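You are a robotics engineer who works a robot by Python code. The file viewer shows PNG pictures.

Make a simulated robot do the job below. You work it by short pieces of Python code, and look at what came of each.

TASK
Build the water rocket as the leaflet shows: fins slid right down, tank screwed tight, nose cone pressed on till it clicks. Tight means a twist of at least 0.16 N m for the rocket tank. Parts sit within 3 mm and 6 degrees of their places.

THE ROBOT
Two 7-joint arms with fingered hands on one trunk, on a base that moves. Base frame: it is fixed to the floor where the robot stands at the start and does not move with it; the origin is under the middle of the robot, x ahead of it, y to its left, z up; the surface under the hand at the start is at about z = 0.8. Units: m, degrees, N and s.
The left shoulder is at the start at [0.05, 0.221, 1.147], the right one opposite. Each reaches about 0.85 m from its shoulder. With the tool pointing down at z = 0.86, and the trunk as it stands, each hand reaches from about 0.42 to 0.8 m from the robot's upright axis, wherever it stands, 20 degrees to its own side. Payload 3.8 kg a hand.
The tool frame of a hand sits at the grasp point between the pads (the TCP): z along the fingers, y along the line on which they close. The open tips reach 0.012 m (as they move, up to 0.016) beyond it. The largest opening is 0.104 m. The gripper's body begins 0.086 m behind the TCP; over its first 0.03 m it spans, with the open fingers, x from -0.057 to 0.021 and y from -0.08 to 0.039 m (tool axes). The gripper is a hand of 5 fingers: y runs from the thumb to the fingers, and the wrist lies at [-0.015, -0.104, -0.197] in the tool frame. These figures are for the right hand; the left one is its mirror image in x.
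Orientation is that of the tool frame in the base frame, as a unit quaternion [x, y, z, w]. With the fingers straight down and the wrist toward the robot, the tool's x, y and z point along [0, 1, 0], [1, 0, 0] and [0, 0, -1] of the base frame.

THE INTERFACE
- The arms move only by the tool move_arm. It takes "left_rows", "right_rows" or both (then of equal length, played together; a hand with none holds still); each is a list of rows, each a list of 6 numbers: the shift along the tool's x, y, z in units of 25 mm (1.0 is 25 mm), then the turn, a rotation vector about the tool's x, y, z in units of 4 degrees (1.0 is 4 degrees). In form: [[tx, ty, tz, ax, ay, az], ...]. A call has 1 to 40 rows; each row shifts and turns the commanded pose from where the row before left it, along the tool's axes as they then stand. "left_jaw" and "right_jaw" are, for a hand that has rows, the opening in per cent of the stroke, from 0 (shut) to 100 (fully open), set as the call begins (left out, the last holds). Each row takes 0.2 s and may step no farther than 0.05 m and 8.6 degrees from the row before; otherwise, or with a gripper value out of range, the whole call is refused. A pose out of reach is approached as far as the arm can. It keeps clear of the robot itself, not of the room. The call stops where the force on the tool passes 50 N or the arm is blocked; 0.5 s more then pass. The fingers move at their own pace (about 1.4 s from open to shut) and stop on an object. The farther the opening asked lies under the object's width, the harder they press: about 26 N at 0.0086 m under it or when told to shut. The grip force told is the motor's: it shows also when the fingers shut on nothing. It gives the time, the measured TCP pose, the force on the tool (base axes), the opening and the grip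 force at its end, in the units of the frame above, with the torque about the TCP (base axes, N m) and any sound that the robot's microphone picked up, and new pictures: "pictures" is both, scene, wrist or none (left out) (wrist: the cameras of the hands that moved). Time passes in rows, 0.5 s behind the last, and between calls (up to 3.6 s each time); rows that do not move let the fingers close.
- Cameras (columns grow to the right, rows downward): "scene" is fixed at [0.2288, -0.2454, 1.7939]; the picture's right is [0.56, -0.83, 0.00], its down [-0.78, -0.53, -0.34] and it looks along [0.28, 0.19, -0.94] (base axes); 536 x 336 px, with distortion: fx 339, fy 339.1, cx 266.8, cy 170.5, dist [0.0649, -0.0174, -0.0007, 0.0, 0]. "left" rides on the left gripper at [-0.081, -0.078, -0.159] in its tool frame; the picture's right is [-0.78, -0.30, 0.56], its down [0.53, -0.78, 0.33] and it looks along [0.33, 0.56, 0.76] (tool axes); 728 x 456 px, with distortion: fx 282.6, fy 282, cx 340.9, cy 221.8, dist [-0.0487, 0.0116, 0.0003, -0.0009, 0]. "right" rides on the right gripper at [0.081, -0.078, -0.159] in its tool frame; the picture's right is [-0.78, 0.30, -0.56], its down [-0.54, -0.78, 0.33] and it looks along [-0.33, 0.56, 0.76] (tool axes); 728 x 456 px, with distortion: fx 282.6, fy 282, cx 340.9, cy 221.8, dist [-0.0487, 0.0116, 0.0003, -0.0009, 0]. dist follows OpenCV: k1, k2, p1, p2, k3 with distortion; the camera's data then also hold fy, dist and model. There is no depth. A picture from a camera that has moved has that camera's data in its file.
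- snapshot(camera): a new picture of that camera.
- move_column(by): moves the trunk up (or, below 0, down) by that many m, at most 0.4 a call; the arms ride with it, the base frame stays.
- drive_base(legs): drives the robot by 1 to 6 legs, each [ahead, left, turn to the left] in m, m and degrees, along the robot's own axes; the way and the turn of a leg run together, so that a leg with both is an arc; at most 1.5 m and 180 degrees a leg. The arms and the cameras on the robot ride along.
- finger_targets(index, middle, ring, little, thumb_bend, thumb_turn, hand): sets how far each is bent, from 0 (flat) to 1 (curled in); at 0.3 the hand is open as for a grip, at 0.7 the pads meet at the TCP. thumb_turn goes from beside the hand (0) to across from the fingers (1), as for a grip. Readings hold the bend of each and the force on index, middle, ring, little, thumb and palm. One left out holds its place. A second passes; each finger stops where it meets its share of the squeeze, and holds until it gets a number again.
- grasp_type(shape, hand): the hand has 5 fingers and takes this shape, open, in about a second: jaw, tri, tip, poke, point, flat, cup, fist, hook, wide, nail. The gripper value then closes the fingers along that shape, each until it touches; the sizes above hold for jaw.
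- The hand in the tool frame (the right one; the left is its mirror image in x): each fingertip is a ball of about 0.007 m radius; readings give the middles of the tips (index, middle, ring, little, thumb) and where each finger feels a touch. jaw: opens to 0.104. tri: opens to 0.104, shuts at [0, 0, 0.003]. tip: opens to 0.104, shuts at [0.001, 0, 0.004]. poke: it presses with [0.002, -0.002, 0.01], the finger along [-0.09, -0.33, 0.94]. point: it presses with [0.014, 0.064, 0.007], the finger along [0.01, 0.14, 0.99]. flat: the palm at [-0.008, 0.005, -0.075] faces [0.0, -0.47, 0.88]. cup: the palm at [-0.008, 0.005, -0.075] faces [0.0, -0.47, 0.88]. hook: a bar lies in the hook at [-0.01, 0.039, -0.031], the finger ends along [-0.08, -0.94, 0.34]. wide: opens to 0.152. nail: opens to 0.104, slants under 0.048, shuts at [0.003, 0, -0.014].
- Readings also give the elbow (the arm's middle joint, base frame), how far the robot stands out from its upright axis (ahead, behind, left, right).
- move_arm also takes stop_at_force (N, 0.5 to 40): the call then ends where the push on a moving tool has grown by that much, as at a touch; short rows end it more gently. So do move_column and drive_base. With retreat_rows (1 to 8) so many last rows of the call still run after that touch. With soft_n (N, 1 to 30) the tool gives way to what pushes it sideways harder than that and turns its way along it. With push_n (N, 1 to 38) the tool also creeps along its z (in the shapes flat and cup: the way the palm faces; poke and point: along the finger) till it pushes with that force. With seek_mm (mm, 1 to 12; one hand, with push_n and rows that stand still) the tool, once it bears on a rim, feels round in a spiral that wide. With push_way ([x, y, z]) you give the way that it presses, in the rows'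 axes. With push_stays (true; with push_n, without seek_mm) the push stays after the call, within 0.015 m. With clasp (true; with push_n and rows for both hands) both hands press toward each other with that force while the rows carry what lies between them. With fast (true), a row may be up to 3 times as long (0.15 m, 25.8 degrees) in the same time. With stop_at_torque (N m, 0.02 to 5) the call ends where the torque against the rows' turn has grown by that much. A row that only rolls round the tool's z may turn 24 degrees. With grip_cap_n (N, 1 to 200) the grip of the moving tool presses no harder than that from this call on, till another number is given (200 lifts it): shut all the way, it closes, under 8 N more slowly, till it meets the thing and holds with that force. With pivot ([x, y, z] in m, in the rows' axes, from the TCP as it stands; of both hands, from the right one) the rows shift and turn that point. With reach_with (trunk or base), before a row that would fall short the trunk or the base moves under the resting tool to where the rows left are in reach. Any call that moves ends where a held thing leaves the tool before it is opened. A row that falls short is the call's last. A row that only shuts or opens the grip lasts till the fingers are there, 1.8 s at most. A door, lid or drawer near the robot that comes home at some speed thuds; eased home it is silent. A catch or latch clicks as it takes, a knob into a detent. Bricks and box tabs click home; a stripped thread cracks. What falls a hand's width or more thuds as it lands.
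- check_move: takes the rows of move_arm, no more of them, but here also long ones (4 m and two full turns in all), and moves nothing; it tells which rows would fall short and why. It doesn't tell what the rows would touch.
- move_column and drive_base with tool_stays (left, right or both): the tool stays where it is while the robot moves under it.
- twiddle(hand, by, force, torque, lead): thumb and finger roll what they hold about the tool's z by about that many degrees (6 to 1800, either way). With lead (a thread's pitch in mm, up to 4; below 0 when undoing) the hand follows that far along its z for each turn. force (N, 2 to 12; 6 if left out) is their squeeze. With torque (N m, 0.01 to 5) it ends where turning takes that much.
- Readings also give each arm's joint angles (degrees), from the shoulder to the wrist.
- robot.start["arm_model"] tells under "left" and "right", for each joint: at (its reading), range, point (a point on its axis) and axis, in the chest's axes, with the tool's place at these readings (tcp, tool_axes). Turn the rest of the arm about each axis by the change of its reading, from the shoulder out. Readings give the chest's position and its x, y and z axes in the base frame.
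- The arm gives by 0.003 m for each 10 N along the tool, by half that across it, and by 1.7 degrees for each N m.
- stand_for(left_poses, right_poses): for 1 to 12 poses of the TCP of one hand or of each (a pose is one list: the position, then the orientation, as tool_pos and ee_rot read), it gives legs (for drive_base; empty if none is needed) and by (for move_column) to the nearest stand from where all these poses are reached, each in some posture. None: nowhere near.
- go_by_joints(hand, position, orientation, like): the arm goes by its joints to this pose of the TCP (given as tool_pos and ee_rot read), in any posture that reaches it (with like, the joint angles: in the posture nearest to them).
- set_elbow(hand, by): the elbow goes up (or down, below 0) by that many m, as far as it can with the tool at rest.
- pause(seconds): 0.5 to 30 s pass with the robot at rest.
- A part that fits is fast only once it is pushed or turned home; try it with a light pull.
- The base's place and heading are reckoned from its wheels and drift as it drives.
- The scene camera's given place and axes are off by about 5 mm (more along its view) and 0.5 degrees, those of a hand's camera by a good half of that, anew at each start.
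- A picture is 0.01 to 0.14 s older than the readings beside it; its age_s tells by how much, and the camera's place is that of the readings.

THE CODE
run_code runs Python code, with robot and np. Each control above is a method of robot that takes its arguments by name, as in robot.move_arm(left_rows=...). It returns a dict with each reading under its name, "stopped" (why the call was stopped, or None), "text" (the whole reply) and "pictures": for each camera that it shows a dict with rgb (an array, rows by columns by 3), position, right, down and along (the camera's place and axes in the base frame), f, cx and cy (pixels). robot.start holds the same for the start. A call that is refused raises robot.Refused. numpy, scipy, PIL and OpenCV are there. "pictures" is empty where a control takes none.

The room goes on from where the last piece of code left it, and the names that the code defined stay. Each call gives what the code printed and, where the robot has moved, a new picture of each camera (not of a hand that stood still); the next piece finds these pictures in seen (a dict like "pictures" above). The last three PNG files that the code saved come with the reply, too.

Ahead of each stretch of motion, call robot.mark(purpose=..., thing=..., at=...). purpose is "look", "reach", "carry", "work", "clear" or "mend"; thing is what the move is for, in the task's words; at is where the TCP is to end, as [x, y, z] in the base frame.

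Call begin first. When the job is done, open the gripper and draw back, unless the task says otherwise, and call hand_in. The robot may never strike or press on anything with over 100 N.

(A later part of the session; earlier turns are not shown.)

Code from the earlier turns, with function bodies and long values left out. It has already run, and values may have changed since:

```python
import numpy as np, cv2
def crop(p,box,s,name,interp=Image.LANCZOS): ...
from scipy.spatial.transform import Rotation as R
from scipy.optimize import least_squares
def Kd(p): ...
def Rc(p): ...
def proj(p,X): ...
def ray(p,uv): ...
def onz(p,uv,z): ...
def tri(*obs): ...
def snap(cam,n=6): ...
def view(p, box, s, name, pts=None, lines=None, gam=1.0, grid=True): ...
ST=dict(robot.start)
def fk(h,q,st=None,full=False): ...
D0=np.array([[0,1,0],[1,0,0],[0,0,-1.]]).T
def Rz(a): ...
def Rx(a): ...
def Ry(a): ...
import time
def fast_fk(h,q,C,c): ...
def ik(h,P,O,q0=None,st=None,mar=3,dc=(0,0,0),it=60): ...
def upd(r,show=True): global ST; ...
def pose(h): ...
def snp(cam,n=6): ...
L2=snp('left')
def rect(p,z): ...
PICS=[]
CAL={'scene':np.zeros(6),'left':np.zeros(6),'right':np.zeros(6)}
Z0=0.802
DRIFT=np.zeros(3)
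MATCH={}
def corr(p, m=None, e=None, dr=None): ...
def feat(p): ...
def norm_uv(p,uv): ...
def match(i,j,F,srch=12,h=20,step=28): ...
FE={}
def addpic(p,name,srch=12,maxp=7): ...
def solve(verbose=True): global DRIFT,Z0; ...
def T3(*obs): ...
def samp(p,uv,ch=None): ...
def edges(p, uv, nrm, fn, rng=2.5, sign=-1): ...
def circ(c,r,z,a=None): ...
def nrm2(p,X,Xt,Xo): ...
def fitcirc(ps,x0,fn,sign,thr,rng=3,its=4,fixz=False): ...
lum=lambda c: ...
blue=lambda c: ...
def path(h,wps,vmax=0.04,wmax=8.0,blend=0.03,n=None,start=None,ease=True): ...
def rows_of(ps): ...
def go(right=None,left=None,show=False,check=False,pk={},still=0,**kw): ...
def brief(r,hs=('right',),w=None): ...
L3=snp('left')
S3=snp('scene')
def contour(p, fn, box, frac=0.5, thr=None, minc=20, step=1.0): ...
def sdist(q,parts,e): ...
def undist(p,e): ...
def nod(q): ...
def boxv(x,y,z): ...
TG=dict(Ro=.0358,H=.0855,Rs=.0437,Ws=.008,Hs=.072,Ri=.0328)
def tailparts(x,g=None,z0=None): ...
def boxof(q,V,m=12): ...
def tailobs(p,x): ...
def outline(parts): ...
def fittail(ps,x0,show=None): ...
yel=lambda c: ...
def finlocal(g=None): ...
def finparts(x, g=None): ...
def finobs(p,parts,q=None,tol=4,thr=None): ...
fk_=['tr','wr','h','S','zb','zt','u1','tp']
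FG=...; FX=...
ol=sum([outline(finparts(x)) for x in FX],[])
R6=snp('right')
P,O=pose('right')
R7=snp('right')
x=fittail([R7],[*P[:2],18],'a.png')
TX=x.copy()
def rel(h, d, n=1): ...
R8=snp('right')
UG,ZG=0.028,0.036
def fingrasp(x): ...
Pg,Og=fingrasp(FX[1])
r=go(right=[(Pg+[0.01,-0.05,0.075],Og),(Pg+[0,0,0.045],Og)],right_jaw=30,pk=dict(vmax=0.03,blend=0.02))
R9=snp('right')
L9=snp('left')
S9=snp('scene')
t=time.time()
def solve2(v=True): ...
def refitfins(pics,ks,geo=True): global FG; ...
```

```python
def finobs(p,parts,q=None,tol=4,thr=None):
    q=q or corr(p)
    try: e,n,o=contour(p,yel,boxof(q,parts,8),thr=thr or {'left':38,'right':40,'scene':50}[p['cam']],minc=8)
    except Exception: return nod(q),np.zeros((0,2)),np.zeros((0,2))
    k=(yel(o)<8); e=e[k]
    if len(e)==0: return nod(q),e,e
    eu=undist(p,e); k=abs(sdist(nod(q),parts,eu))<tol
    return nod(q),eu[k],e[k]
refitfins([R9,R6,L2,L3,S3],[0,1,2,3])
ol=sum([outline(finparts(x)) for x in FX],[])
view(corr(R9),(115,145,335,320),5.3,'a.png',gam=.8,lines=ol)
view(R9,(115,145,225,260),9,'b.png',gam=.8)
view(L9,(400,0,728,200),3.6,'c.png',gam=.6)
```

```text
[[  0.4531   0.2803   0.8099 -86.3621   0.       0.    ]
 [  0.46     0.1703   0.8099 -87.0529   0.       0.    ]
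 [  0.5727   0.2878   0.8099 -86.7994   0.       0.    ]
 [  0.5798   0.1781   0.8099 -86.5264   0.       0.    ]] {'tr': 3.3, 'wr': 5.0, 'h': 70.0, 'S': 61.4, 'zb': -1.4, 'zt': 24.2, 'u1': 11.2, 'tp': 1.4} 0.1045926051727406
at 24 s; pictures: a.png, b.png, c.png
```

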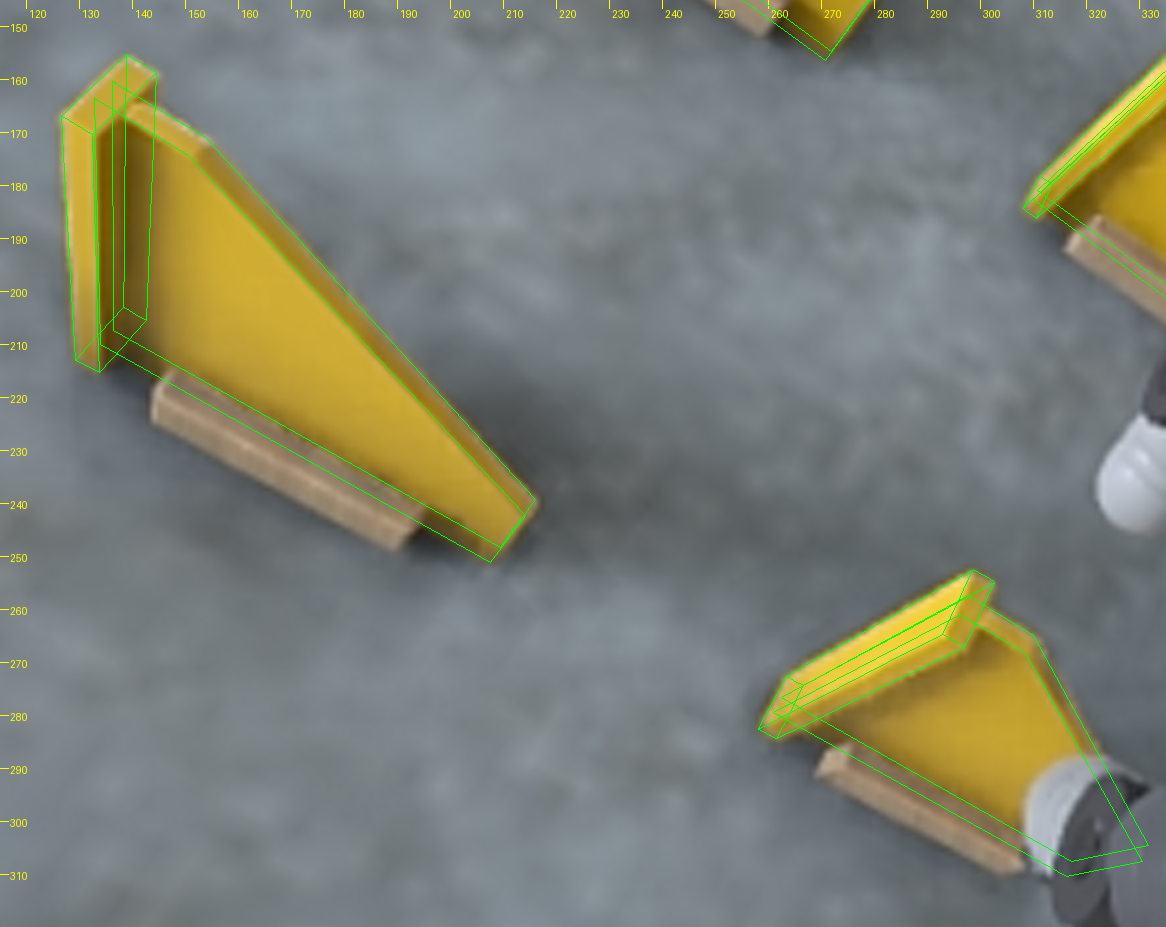

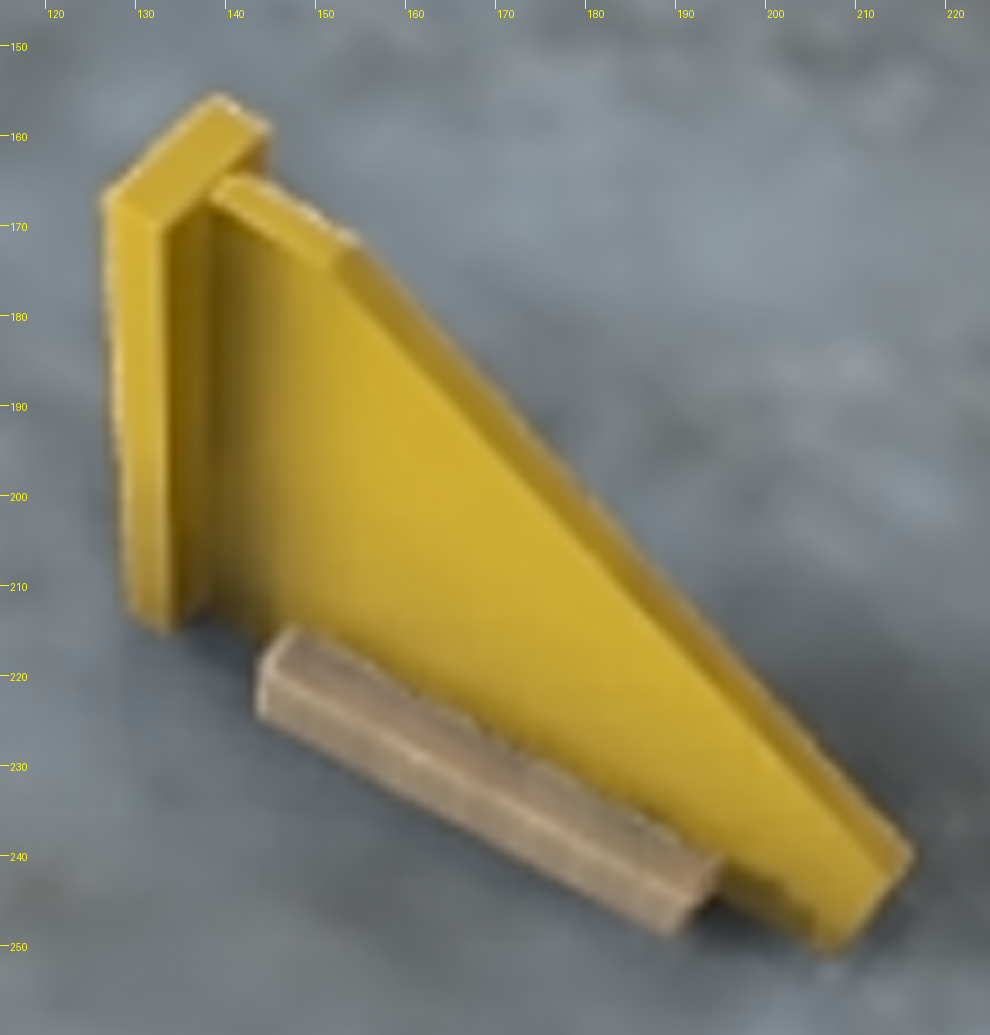

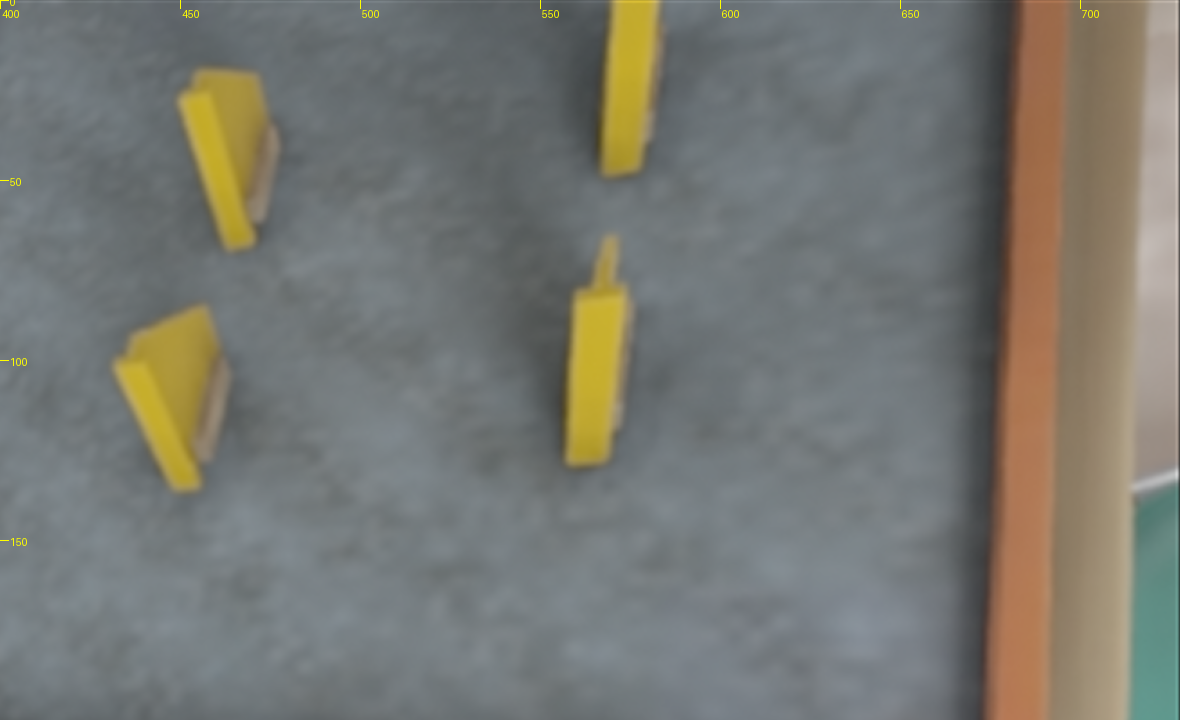

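```python
P,O=pose('right'); tips=np.array(ST['right_fingertips'])@O.T+P
def ball(c,q,r=.007):
    v=c-q['position'];v/=np.linalg.norm(v);a=np.cross(v,[0,0,1]);a/=np.linalg.norm(a);b=np.cross(v,a);t=np.linspace(0,6.3,30)[:,None]
    return c+r*(a*np.cos(t)+b*np.sin(t))
qq=corr(R9,e=np.zeros(6))
view(qq,(290,200,380,330),8,'a.png',gam=.8,lines=[ball(tips[i],qq) for i in (0,1,4)])
Pg,Og=fingrasp(np.r_[FX[1][:3],-86.6]); 
r=go(right=[(Pg+[0,0,0.03],Og),(Pg,Og)],pk=dict(vmax=0.015,blend=0.01))
R10=snp('right')
```

```text
t 25.6 stopped: None ["right joints allow a turn about the tool's z of: [30.0, -230.0]"]
right P [0.4598 0.1398 0.8508] yaw 3.2 z [-0.     0.003 -1.   ] F [0.4, -0.3, -0.2] T [0.03, -0.01, -0.04] w 0.0296 g 0.0 ff [0.1, 0.0, 0.1, 0.1, 0.0, 0.0] q [50.8, 26.7, -62.2, 117.8, 18.1, -94.4, 63.8] err_mm [-1.9 -2.6  4.9] deg [ 0.2  0.  -0.2]
at 26 s; pictures: scene, right, a.png
```

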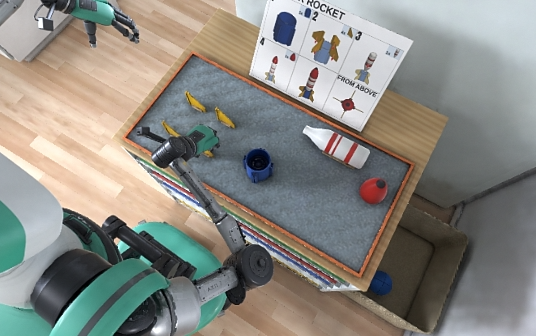

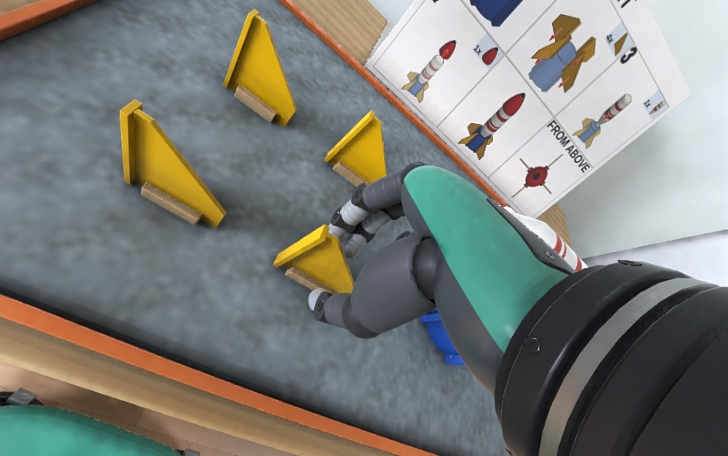

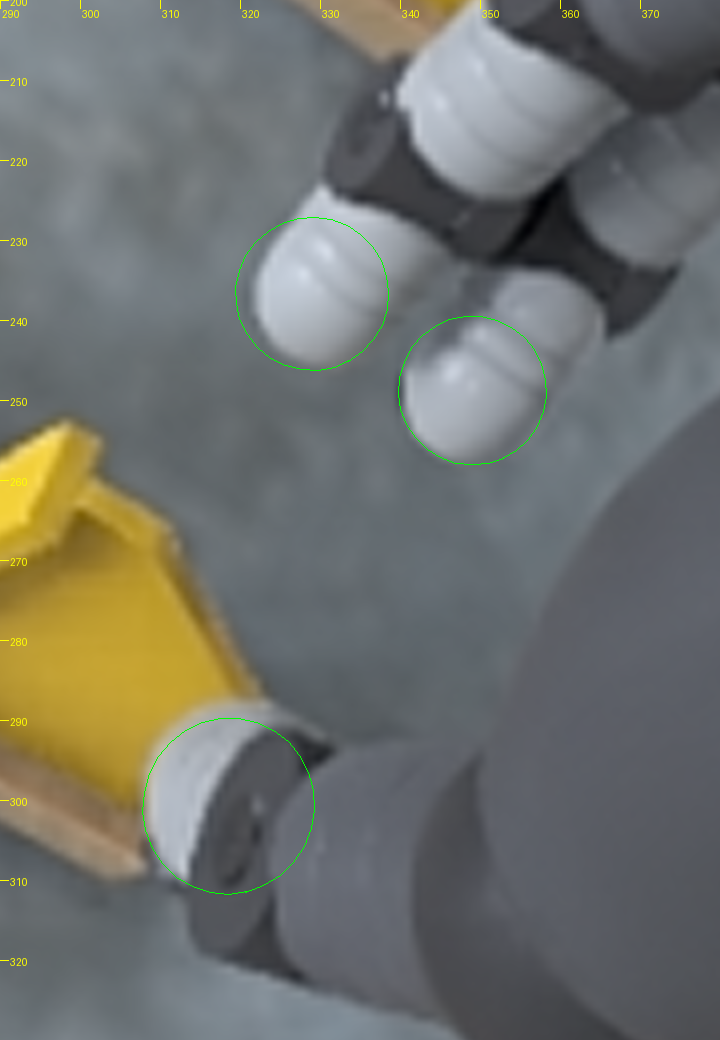

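```python
rs=robot.snapshot(camera='right')['pictures']['right']; print(rs['position'],R10['position'],seen['right']['position'], np.abs(rs['rgb'].astype(float)-R10['f32']).mean())
print(r['text'])
q=np.array(r['right_joint angles']); print(fk('right',q)[0])
print(robot.check_move(right_rows=[[0]*6])['text'])
```

```text
[0.3772 0.2162 1.0091] [0.3772 0.2162 1.0091] [0.3772 0.2162 1.0091] 3.787902080254054
clock: 25.6
left_tool_pos: [0.5515, 0.499, 0.9771]
left_ee_rot: [0.925, 0.381, 0.002, 0.001]
left_wrist_force: [0.8, 0.5, -0.1]
left_wrist_torque: [-0.05, 0.03, 0.04]
left_width: 0.1036
left_grasp_force: 0.1
left_shape: jaw
left_bend: [0.3, 0.3, 0.3, 0.3, 0.3, 0.97]
left_finger forces: [0.1, 0.0, 0.0, 0.0, 0.0, 0.0]
left_fingertips: [[-0.006, 0.0576, 0.0029], [0.0109, 0.0588, 0.004], [0.0278, 0.06, 0.0002], [0.0436, 0.0566, -0.0192], [0.0004, -0.059, 0.0021]]
left_joint angles: [64.0, 66.8, -41.7, 88.2, 95.4, -73.5, -31.6]
left_elbow: [0.1723, 0.6337, 1.0909]
right_tool_pos: [0.4598, 0.1398, 0.8508]
right_ee_rot: [0.687, 0.726, 0.001, -0.001]
right_wrist_force: [0.4, -0.3, -0.2]
right_wrist_torque: [0.03, -0.01, -0.04]
right_width: 0.0296
right_grasp_force: 0.0
right_shape: tri
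right_bend: [0.58, 0.58, 0.95, 0.96, 0.59, 1.0]
right_finger forces: [0.1, 0.0, 0.1, 0.1, 0.0, 0.0]
right_fingertips: [[0.0096, 0.0219, 0.0036], [-0.0092, 0.0226, 0.0035], [-0.0249, -0.0069, -0.0544], [-0.0359, -0.0079, -0.0605], [-0.0001, -0.024, 0.0033]]
right_joint angles: [50.8, 26.7, -62.2, 117.8, 18.1, -94.4, 63.8]
right_elbow: [0.2482, -0.1796, 0.958]
right joints allow a turn about the tool's z of: [30.0, -230.0]
trunk travel left (down, up): [-0.225, 0.231]
robot x, y, heading: [-0.0016, 0.1504, 0.7]
stands out: [0.633, 0.317, 0.55, 0.392]
chest position: [0.0122, 0.149, 1.1523]
chest axes: [[0.99, 0.0045, -0.1407], [-0.0046, 1.0, -0.0002], [0.1407, 0.0008, 0.99]]
[0.4596 0.14   0.8496]
every row is in reach
right fingertips at the last pose, as now bent (base frame): [[0.481, 0.151, 0.845], [0.482, 0.133, 0.845], [0.454, 0.116, 0.904], [0.454, 0.104, 0.91], [0.436, 0.14, 0.846]]
at 26 s; pictures: scene
```

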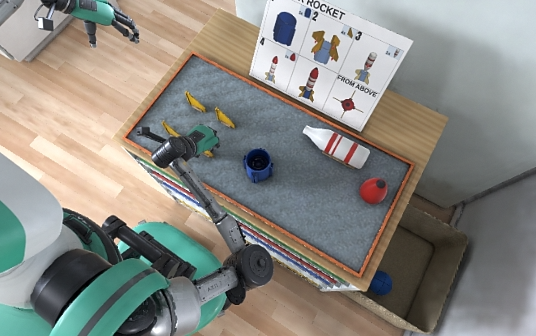

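```python
import re,ast
def cmdpose(h):
    T=np.array(ST[h+'_fingertips']); A=[];B=[]
    for d in ([0,0,0],[3.013,0.017,-2.011],[-3.021,0.029,-2.023],[0.011,3.007,-4.017],[0.027,-3.019,-0.007],[0.013,.021,-6.031]):
        t=robot.check_move(**{h+'_rows':[[*d,0,0,0]]})['text']
        l=[x for x in t.split('\n') if x.startswith(h+' fingertips')][0]
        B.append(np.array(ast.literal_eval(l.split('frame): ')[1]))); A.append(T+np.array(d)*.025)
    A=np.concatenate(A);B=np.concatenate(B); O=R.align_vectors(B-B.mean(0),A-A.mean(0))[0].as_matrix(); P=B.mean(0)-O@A.mean(0)
    return P,O
def off(h):
    Pc,Oc=cmdpose(h);P,O=pose(h); print(h,'cmd',Pc,'meas-cmd mm',((P-Pc)*1000).round(1),'deg',np.degrees(R.from_matrix(O@Oc.T).as_rotvec()).round(2)); return Pc,Oc
def go(right=None,left=None,show=False,check=False,pk={},still=0,pre=0,base='cmd',**kw):
    a={}; W={h:w for h,w in (('right',right),('left',left)) if w}
    st={h:(cmdpose(h) if base=='cmd' else pose(h)) for h in W}
    n=max(len(path(h,w,start=st[h],**pk))-1 for h,w in W.items())
    for h,w in W.items(): a[h+'_rows']=[[0]*6]*pre+rows_of(path(h,w,start=st[h],**{**pk,'n':n}))+[[0]*6]*still
    if check: print(n,robot.check_move(**a)['text']); return
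    r=upd(robot.move_arm(**a,**kw),show)
    if not show: brief(r,list(W),W)
    return r
Pc,Oc=off('right')
r=go(right=[(Pg,Og)],right_jaw=0,grip_cap_n=20,still=4)
print(r['right_fingertips']);R11=snp('right')
```

```text
right cmd [0.4594 0.1408 0.8496] meas-cmd mm [ 0.4 -1.   1.2] deg [ 0.15 -0.12 -0.04]
t 27.2 stopped: None ["right joints allow a turn about the tool's z of: [30.0, -230.0]"]
right P [0.4619 0.1414 0.8461] yaw 3.6 z [-0.001  0.001 -1.   ] F [0.4, 0.8, 0.5] T [0.0, -0.02, 0.05] w 0.0 g 20.1 ff [7.2, 10.4, 0.0, 0.0, 17.4, 0.0] q [50.7, 26.6, -62.4, 117.0, 18.0, -93.4, 63.4] err_mm [ 0.2 -1.   0.2] deg [0.1 0.1 0.2]
[[0.0093, 0.0065, 0.004], [-0.0073, 0.0051, 0.0044], [-0.025, -0.0067, -0.0578], [-0.0366, -0.008, -0.064], [0.0, -0.0071, 0.0032]]
at 27 s; pictures: scene, right
```

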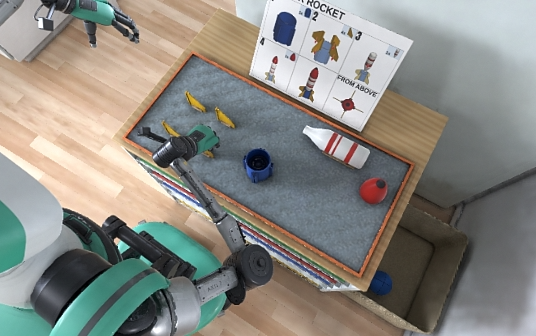

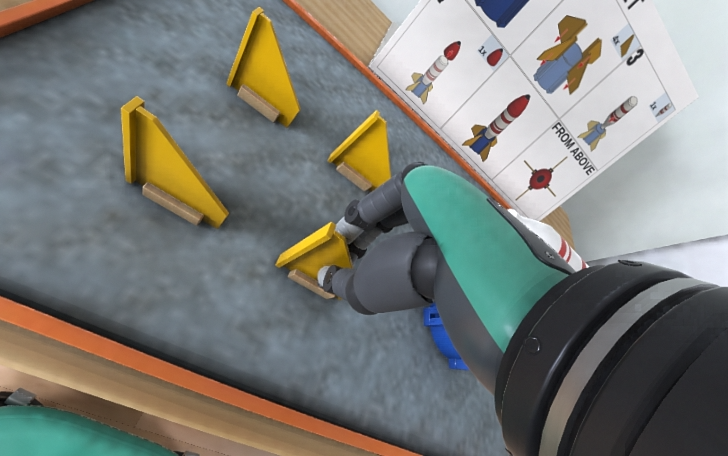

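```python
def fitfin(ps,x0,show=None,tol=(6,2.5,1.5),prior=None):
    x=np.array(x0,float)
    for t in tol:
        ob=[finobs(p,finparts(x),tol=t) for p in ps]
        def f(y):
            o=[sdist(q,finparts(y),e)*{'right':1,'left':.5,'scene':.5}[q['cam']] for q,e,_ in ob if len(e)]
            if prior is not None: o.append(prior(y))
            return np.concatenate(o)
        s=least_squares(f,x,loss='cauchy',f_scale=.3 if t<3 else 1,x_scale=[.001]*3+[1]*3); x=s.x
    sd=np.sqrt(np.diag(np.linalg.pinv(s.jac.T@s.jac)))*.3
    print('fin',x,'sd',(sd*[1e3,1e3,1e3,1,1,1]).round(2),'med',np.median(abs(s.fun)).round(2),[len(e) for _,e,_ in ob])
    if show:
        q=corr(ps[0]); b=boxof(q,finparts(x),20); view(q,b,1000/max(b[2]-b[0],b[3]-b[1]),show,gam=.7,lines=outline(finparts(x)))
    return x
def finM(x): return Rz(x[3])@Rx(x[4])@Ry(x[5])
def toX(p,M): return np.r_[p,R.from_matrix(M).as_euler('ZXY',degrees=True)]
def intool(x,p): return p['O'].T@(x[:3]-p['P']),p['O'].T@finM(x)
def fromtool(ft,P,O): return toX(P+O@ft[0],O@ft[1])
def pinchprior(p):
    # plate passes through the pinch
    tp=np.array(ST['right_fingertips']); c=p['P']+p['O']@((tp[0]+tp[1])/4+tp[4]/2)
    return lambda y: np.array([(finM(y)[:,1]@(c-y[:3]))*1000/0.5]*3)
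xf=fitfin([R11],FX[1],'a.png',prior=pinchprior(R11)); FT=intool(xf,R11); print(FT)
S11=snp('scene'); TX=fittail([R8],TX); fittail([S9],TX)
RB=0.0368
def slotpose(tx,k,z,out=0.0,tan=0.0):
    a=tx[2]+90*k; return np.r_[tx[:2],Z0+z]+Rz(a)@np.array([RB+out,tan,0]),Rz(a)
def hand_for(ft,p,M):
    O=M@ft[1].T; return p-O@ft[0],O
P,O=pose('right')
FT0=(np.array([UG,0,ZG]),(Rz(90)@D0).T)
Pp,Op=hand_for(FT,*slotpose(TX,-1,0.090,out=0.002)); print(Pp,Op)
```

```text
fin [  0.4599   0.1716   0.81   -89.5665  -1.9224   0.658 ] sd [0.18 0.08 0.26 0.38 0.15 0.09] med 0.08 [100]
(array([ 0.0302, -0.    ,  0.0362]), array([[-0.9984, -0.0561, -0.0119],
       [-0.0564,  0.9979,  0.0315],
       [ 0.0101,  0.0321, -0.9994]]))
tail [ 0.5081 -0.0272 17.433 ] med 0.13 269
tail [ 0.5084 -0.0265 15.9194] med 0.18 79
[ 0.5292 -0.0925  0.9349] [[-0.3526  0.9352  0.0336]
 [ 0.9357  0.3528 -0.    ]
 [-0.0119  0.0315 -0.9994]]
at 27 s; pictures: a.png
```

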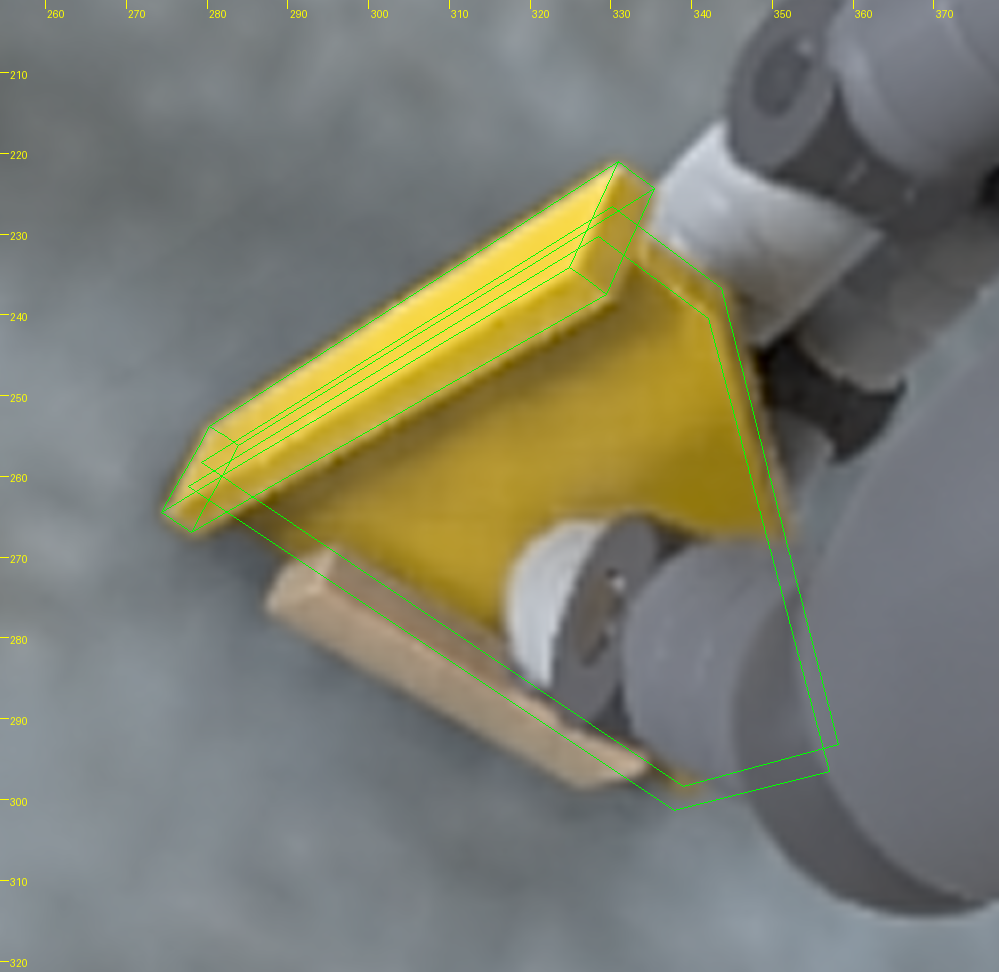

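```python
robot.mark(purpose='carry',thing='fin 1',at=list(Pp))
r=go(right=[(P+[0,0,0.05],O),(P+[0.005,-0.03,0.105],Rz(6)@D0),(Pp+[0,0,0.016],Op),(Pp,Op)],pk=dict(vmax=0.03,blend=0.02),still=1)
R12=snp('right');S12=snp('scene')
```

```text
t 30.3 stopped: None ["right joints allow a turn about the tool's z of: [150.0, -180.0]"]
right P [ 0.5297 -0.0936  0.9327] yaw 20.2 z [ 0.038  0.003 -0.999] F [-0.6, -0.1, -0.2] T [0.02, -0.03, 0.02] w 0.0 g 20.1 ff [9.7, 10.3, 0.0, 0.0, 20.1, 0.0] q [44.1, 60.9, -30.1, 114.9, 59.6, -70.6, 18.1] err_mm [ 0.5 -1.1 -2.2] deg [ 0.2 -0.3 -0.5]
at 30 s; pictures: scene, right
```

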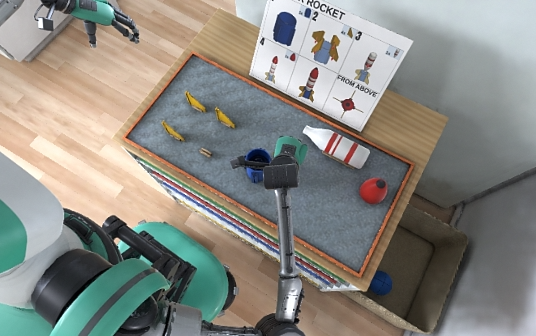

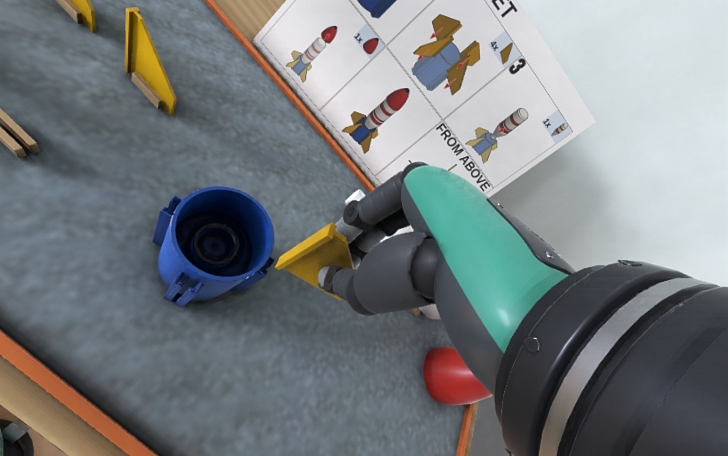

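```python
addpic(R12,'R12');solve2()
def relslot(xf,tx,k):
    p,M=slotpose(tx,k,0); d=M.T@(xf[:3]-p)*1000; a=R.from_matrix(M.T@finM(xf)).as_euler('ZXY',degrees=True)
    print('rail foot: out %.2f tan %.2f height %.1f mm; yaw %.1f lean %.1f pitch %.1f deg'%(*d,*a)); return d,a
def measure(p,k,show='a.png'):
    global TX,FT
    q=corr(p)
    TX=fittail([p],TX); xf=fitfin([p],fromtool(FT,p['P'],p['O']),prior=pinchprior(p)); FT=intool(xf,p); relslot(xf,TX,k)
    if show:
        b=boxof(q,finparts(xf)+tailparts(TX),8); view(q,b,1200/max(b[2]-b[0],b[3]-b[1]),show,gam=.7,lines=outline(finparts(xf)+tailparts(TX)))
    return xf
xf=measure(R12,-1); print(FT); off('right')
print(fitcirc([R12],[*TX[:2],.0328,Z0+TG['H']],lum,1,8))
```

```text
code14:9: RuntimeWarning: overflow encountered in cast
  uv=proj(p,W).astype(np.float32); uv[~ok]=-50
{'scene': array([-2.27,  5.53,  6.86,  0.1 ,  0.18, -0.15]), 'left': array([ 0.57,  2.01, -6.1 , -0.39,  0.29,  0.28]), 'right': array([ 1.16,  3.92, -1.38,  0.09,  0.13,  0.1 ])} 0.8085 [0.9 0.6 0.1]
R4 [-0.64 -0.23  0.09  0.04  0.11  0.04]
R6 [0.05 0.86 0.45 0.05 0.   0.05]
R8 [-0.31 -0.11  0.8   0.   -0.09 -0.02]
R9 [ 0.45  0.17 -0.51 -0.02 -0.08 -0.06]
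L9 [-0.19 -0.21  0.1  -0.02  0.09 -0.02]
R12 [ 0.04 -0.33 -0.65 -0.01 -0.07  0.02]
tail [ 0.5078 -0.027  17.3324] med 0.1 279
fin [  0.518   -0.0674   0.8988 -69.0584  -1.1725   0.028 ] sd [0.13 0.06 0.16 0.15 0.07 0.08] med 0.07 [148]
rail foot: out 4.82 tan -2.28 height 90.3 mm; yaw 3.6 lean -1.2 pitch 0.0 deg
(array([ 0.029 , -0.0031,  0.0335]), array([[-0.9999,  0.0133, -0.0111],
       [ 0.0126,  0.9983,  0.0573],
       [ 0.0118,  0.0571, -0.9983]]))
right cmd [ 0.5293 -0.0927  0.9345] meas-cmd mm [ 0.4 -0.9 -1.8] deg [ 0.05 -0.27 -0.43]
(array([ 1.1149,  0.1273,  0.2596, -0.4596]), 76, np.float64(0.09823322863390122))
at 30 s; pictures: scene, a.png
```

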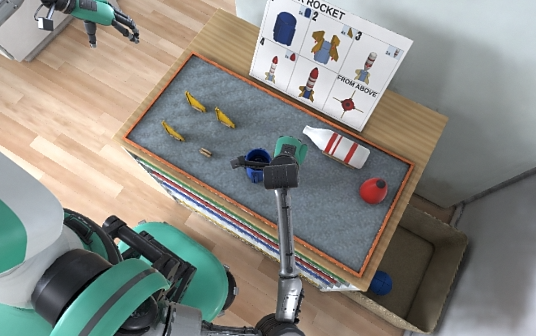

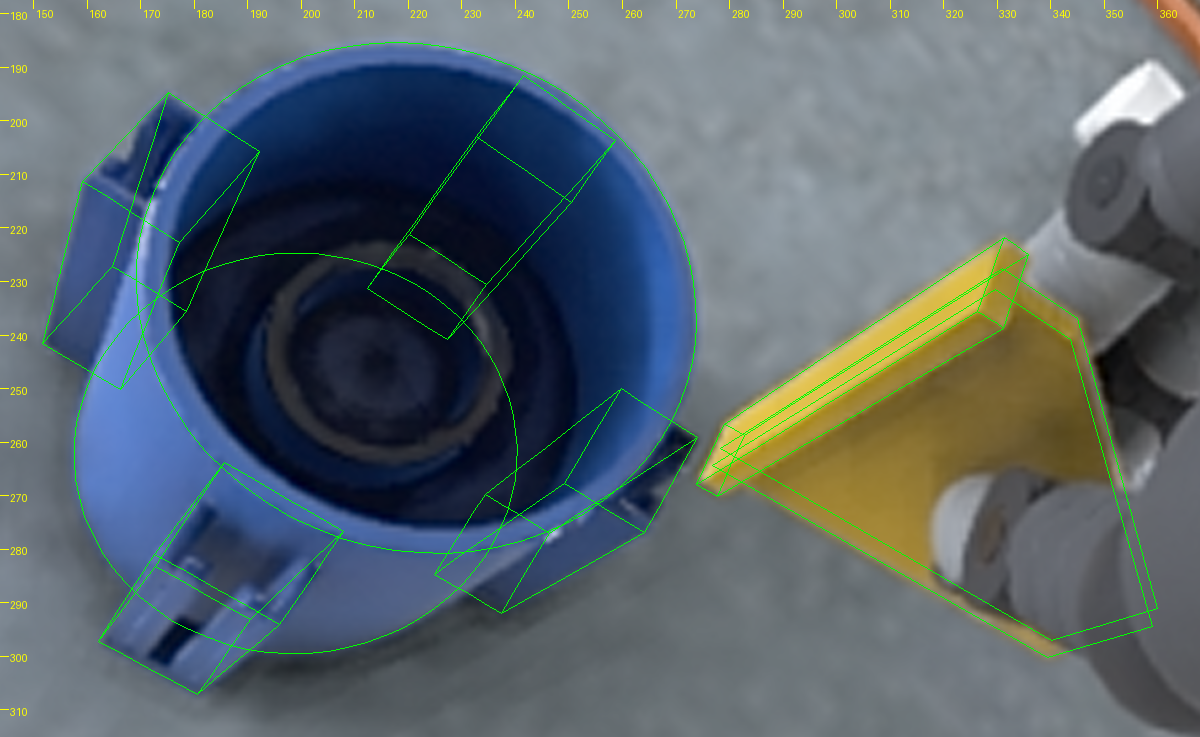

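```python
addpic(R11,'R11');solve2(False)
FG.update(z1=-0.0014,hp=0.069,zr=0.0)
def finlocal(g=None):
    g=g or FG
    rail=boxv((0,g['tr']),(-g['wr'],g['wr']),(g['zr'],g['h']))
    poly=[(0.003,0),(g['S'],g['zb']),(g['S'],g['zt']),(g['u1'],g['hp']),(0.003,g['hp'])]
    return [rail,np.array([[u,w,z] for w in (-g['tp'],g['tp']) for u,z in poly])]
FG.update(zr=0.0005,h=.0714,hp=.0705,zt=.0256,zb=0.)
for k in range(4): FX[k][2]=Z0
gk=['tr','wr','h','S','zt','u1','tp','zr','hp']
x12=xf.copy();x12[2]-=.0014; x11=np.r_[FX[1][:3],-89,-1.5,0]
tp=np.array(ST['right_fingertips']); cp=(tp[0]+tp[1])/4+tp[4]/2
for it in range(3):
    ob=[(k,finobs(p,finparts(FX[k]),tol=2)) for k in range(4) for p in ((R9,R11,R6,R12) if k!=1 else (R9,))]
    o11=finobs(R11,finparts(x11),tol=3);o12=finobs(R12,finparts(x12),tol=3)
    def f(y):
        g=dict(FG,**dict(zip(gk,y[28:]))); o=[]
        for k,(q,e,_) in ob:
            if len(e): o.append(sdist(q,finparts(np.r_[y[4*k:4*k+2],Z0,y[4*k+2:4*k+4],0],g),e))
        o.append(sdist(o11[0],finparts(y[16:22],g),o11[1]));o.append(sdist(o12[0],finparts(y[22:28],g),o12[1]))
        return np.concatenate(o)
    s=least_squares(f,np.r_[np.concatenate([x[[0,1,3,4]] for x in FX]),x11,x12,[FG[k] for k in gk]],loss='cauchy',f_scale=.2,x_scale=[.001,.001,1,1]*4+([.001]*3+[1]*3)*2+[.001]*len(gk),max_nfev=40)
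    y=s.x; FX=[np.r_[y[4*k:4*k+2],Z0,y[4*k+2:4*k+4],0] for k in range(4)]; x11=y[16:22];x12=y[22:28]; FG.update(dict(zip(gk,y[28:])))
print(np.array(FX),{k:float(round(v*1000,2)) for k,v in FG.items()},np.median(abs(s.fun)))
for x,p in ((x11,R11),(x12,R12)):
    ft=intool(x,p); print(x,ft[0],'pinch in fin',ft[1].T@(cp-ft[0])*1000)
relslot(x12,TX,-1)
view(corr(R12),(265,215,365,310),11,'a.png',gam=.7,lines=outline(finparts(x12)))
view(R12,(255,245,305,290),20,'b.png',gam=.7)
```

```text
[[  0.4524   0.2803   0.8085 -86.0072  -0.0988   0.    ]
 [  0.4596   0.1704   0.8085 -86.434    0.183    0.    ]
 [  0.5729   0.2879   0.8085 -86.8635   0.6857   0.    ]
 [  0.5792   0.1781   0.8085 -86.1415  -0.062    0.    ]] {'tr': 3.51, 'wr': 4.84, 'h': 71.71, 'S': 61.65, 'zb': 0.0, 'zt': 25.28, 'u1': 11.42, 'tp': 1.33, 'z1': -1.4, 'hp': 71.72, 'zr': 1.84} 0.09355510425154634
[  0.4615   0.1705   0.8052 -87.3327  -2.516    1.0831] [0.029  0.0015 0.0409] pinch in fin [28.2425 -3.6263 37.7829]
[  0.5192  -0.0676   0.896  -69.5544  -0.9715   0.0018] [ 0.0284 -0.0022  0.0363] pinch in fin [27.8931 -0.7538 33.1288]
rail foot: out 5.37 tan -1.19 height 87.6 mm; yaw 3.1 lean -1.0 pitch 0.0 deg
at 30 s; pictures: a.png, b.png
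```

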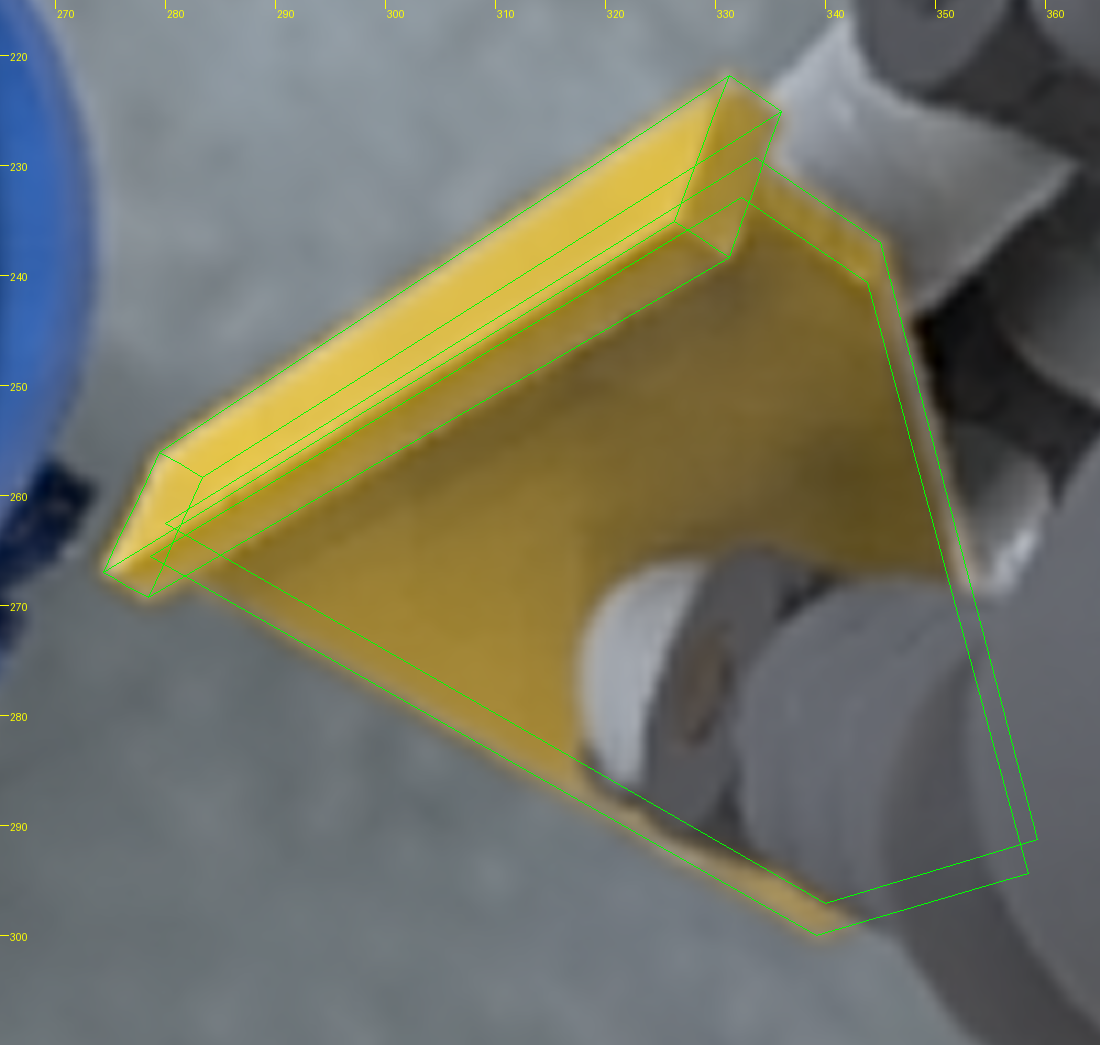

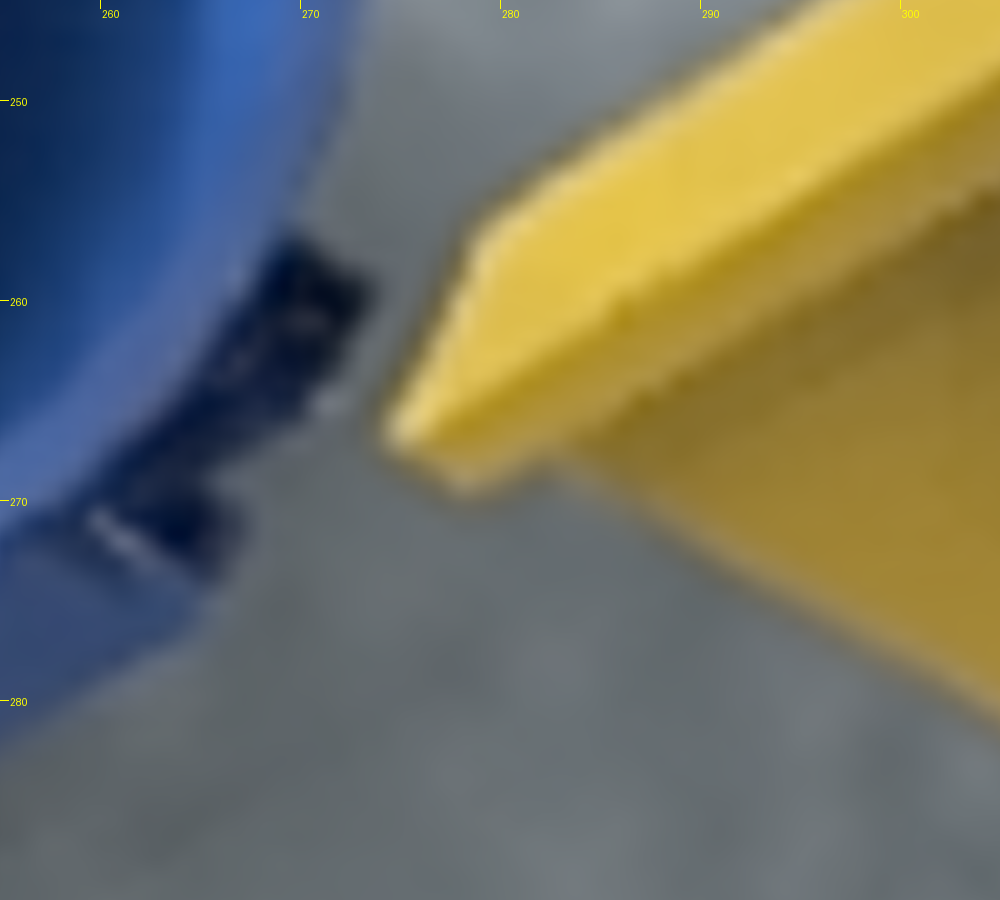

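```python
ZP=0.0339
def pinchprior(p):
    tp=np.array(ST['right_fingertips']); c=p['P']+p['O']@((tp[0]+tp[1])/4+tp[4]/2)
    def g(y):
        d=finM(y).T@(c-y[:3]); return np.array([d[1]*1000/1.0*.3]*4+[(d[2]-ZP)*1000/1.0*.3]*4)
    return g
FT=intool(x12,R12); xf=measure(R12,-1,None)
def slotmove(k,z,out=0.,tan=0.,via=None,use_off=0.0,p=None,**kw):
    # aim at a rail place over slot k, in the frame of the last picture
    Pp,Op=hand_for(FT,*slotpose(TX,k,z,out,tan))
    w=[(Pp,Op)]
    if via is not None: w=[hand_for(FT,*slotpose(TX,k,*via))]+w
    return go(right=w,**kw)
robot.mark(purpose='work',thing='fin 1',at=list(hand_for(FT,*slotpose(TX,-1,0.008))[0]))
r=slotmove(-1,0.075,out=0.0007,via=(0.081,0.0015,0),pk=dict(vmax=0.005,blend=0.003),still=2)
R13=snp('right'); R13['e']=np.zeros(6); xf=measure(R13,-1); off('right')
```

```text
tail [ 0.5078 -0.0271 17.3616] med 0.1 279
fin [  0.5194  -0.0676   0.8957 -69.5642  -1.0481   0.0363] sd [0.25 0.07 0.46 0.13 0.14 0.09] med 0.05 [148]
rail foot: out 5.30 tan -1.01 height 87.3 mm; yaw 3.1 lean -1.0 pitch 0.0 deg
t 31.8 stopped: None ["right joints allow a turn about the tool's z of: [140.0, -190.0]"]
right P [ 0.528  -0.0901  0.9199] yaw 17.1 z [ 0.055  0.004 -0.998] F [-0.3, 0.5, -0.6] T [0.01, 0.0, 0.01] w 0.0 g 19.8 ff [11.0, 10.6, 0.0, 0.1, 21.5, 0.0] q [41.6, 61.1, -30.6, 117.0, 54.8, -69.1, 23.5] err_mm [ 0.8 -0.5 -0.6] deg [-0.1  0.1 -0. ]
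tail [ 0.5095 -0.0276 17.2607] med 0.18 289
fin [  0.5214  -0.0646   0.8819 -73.291   -0.1315  -0.5685] sd [0.25 0.09 0.44 0.14 0.14 0.11] med 0.09 [146]
rail foot: out 2.05 tan 0.44 height 73.5 mm; yaw -0.6 lean -0.1 pitch -0.6 deg
right cmd [ 0.5269 -0.0893  0.9208] meas-cmd mm [ 1.1 -0.8 -0.9] deg [-0.18 -0.02 -0.13]
at 32 s; pictures: scene, right, a.png
```

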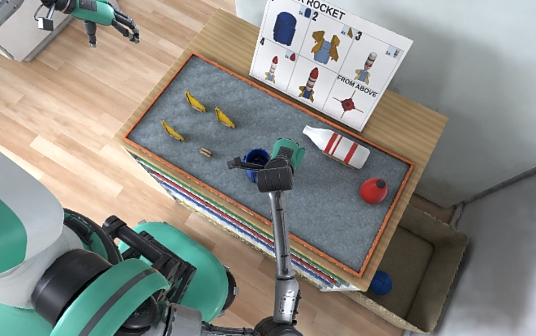

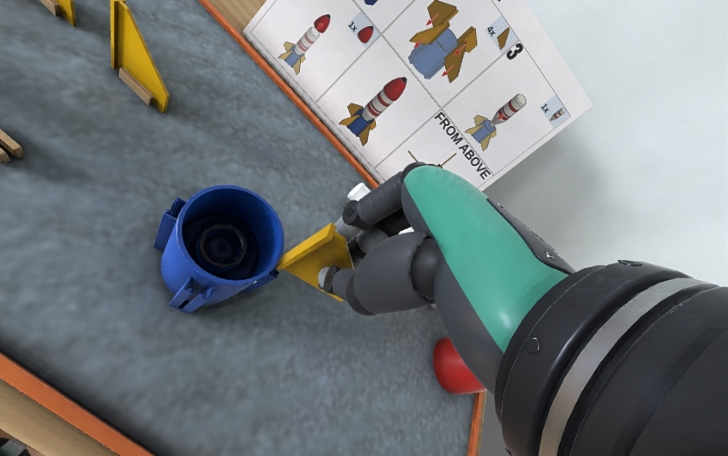

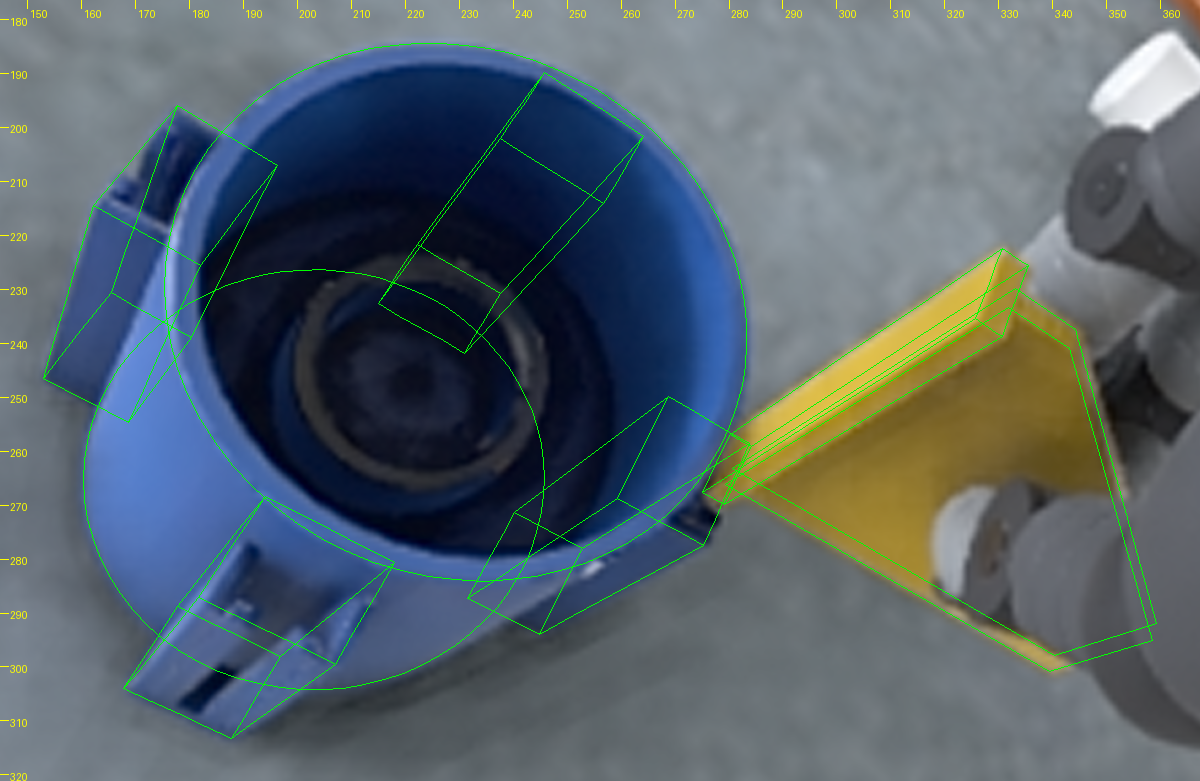

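```python
import warnings; warnings.filterwarnings('ignore')
def locate(p,keep=False):
    addpic(p,'tmp%d'%len(PICS),srch=8,maxp=5); j=len(PICS)-1
    ms=[(i,MATCH[i,j]) for i in range(j) if (i,j) in MATCH]
    def hit(c,nv):
        v=nv@np.array([c['right'],c['down'],c['along']]); return c['position'][:2]+v[:,:2]*((Z0-c['position'][2])/v[:,2])[:,None]
    W=np.concatenate([hit(corr(PICS[i]),a) for i,(a,b) in ms]); B=np.concatenate([b for i,(a,b) in ms])
    s=least_squares(lambda e:np.r_[(hit(corr(p,e=e),B)-W).ravel()*1000/.3,e/[1,1,1,.3,.3,.3]],np.zeros(6),loss='soft_l1')
    p['e']=s.x; print('e',s.x.round(2),'n',len(B),'med',(np.median(abs(s.fun))*.3).round(2))
    if not keep:
        PICS.pop(); FE.pop(j,None)
        for i,_ in ms: MATCH.pop((i,j))
    else: FE.pop(j,None)
def tpose(p):
    e=p.get('e',np.zeros(6)); return p['P']+e[:3]*1e-3,cv2.Rodrigues(np.radians(e[3:]))[0]@p['O']
def intool(x,p):
    P,O=tpose(p); return O.T@(x[:3]-P),O.T@finM(x)
def pinchprior(p):
    P,O=tpose(p); tp=np.array(ST['right_fingertips']); c=P+O@((tp[0]+tp[1])/4+tp[4]/2)
    def g(y):
        d=finM(y).T@(c-y[:3]); return np.array([d[1]*1000/1.0*.3]*4+[(d[2]-ZP)*1000/1.0*.3]*4)
    return g
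def measure(p,k,show='a.png',loc=True):
    global TX,FT,OFF
    if loc: locate(p)
    q=corr(p)
    TX=fittail([p],TX); xf=fitfin([p],fromtool(FT,*tpose(p)),prior=pinchprior(p)); FT=intool(xf,p); relslot(xf,TX,k)
    Pc,Oc=cmdpose('right');P,O=tpose(p); OFF=(P-Pc,O@Oc.T); print('FT',FT[0],'true-cmd',(OFF[0]*1000).round(1),np.degrees(R.from_matrix(OFF[1]).as_rotvec()).round(2))
    if show:
        b=boxof(q,finparts(xf)+tailparts(TX),8); view(q,b,1200/max(b[2]-b[0],b[3]-b[1]),show,gam=.7,lines=outline(finparts(xf)+tailparts(TX)))
    return xf
xf=measure(R13,-1,None)
view(R13,(255,240,305,290),20,'b.png',gam=.6)
```

```text
e [-1.33  0.74 -0.74 -0.07 -0.02  0.02] n 333 med 0.06
tail [ 0.5078 -0.0271 17.3377] med 0.1 289
fin [  0.5201  -0.0639   0.8812 -73.2714  -0.1342  -0.6448] sd [0.25 0.09 0.44 0.14 0.14 0.11] med 0.09 [146]
rail foot: out 1.94 tan 0.79 height 72.7 mm; yaw -0.6 lean -0.1 pitch -0.6 deg
FT [ 0.0268 -0.0008  0.0376] true-cmd [-0.2 -0.  -1.7] [-0.25 -0.04 -0.11]
at 32 s; pictures: scene, b.png
```

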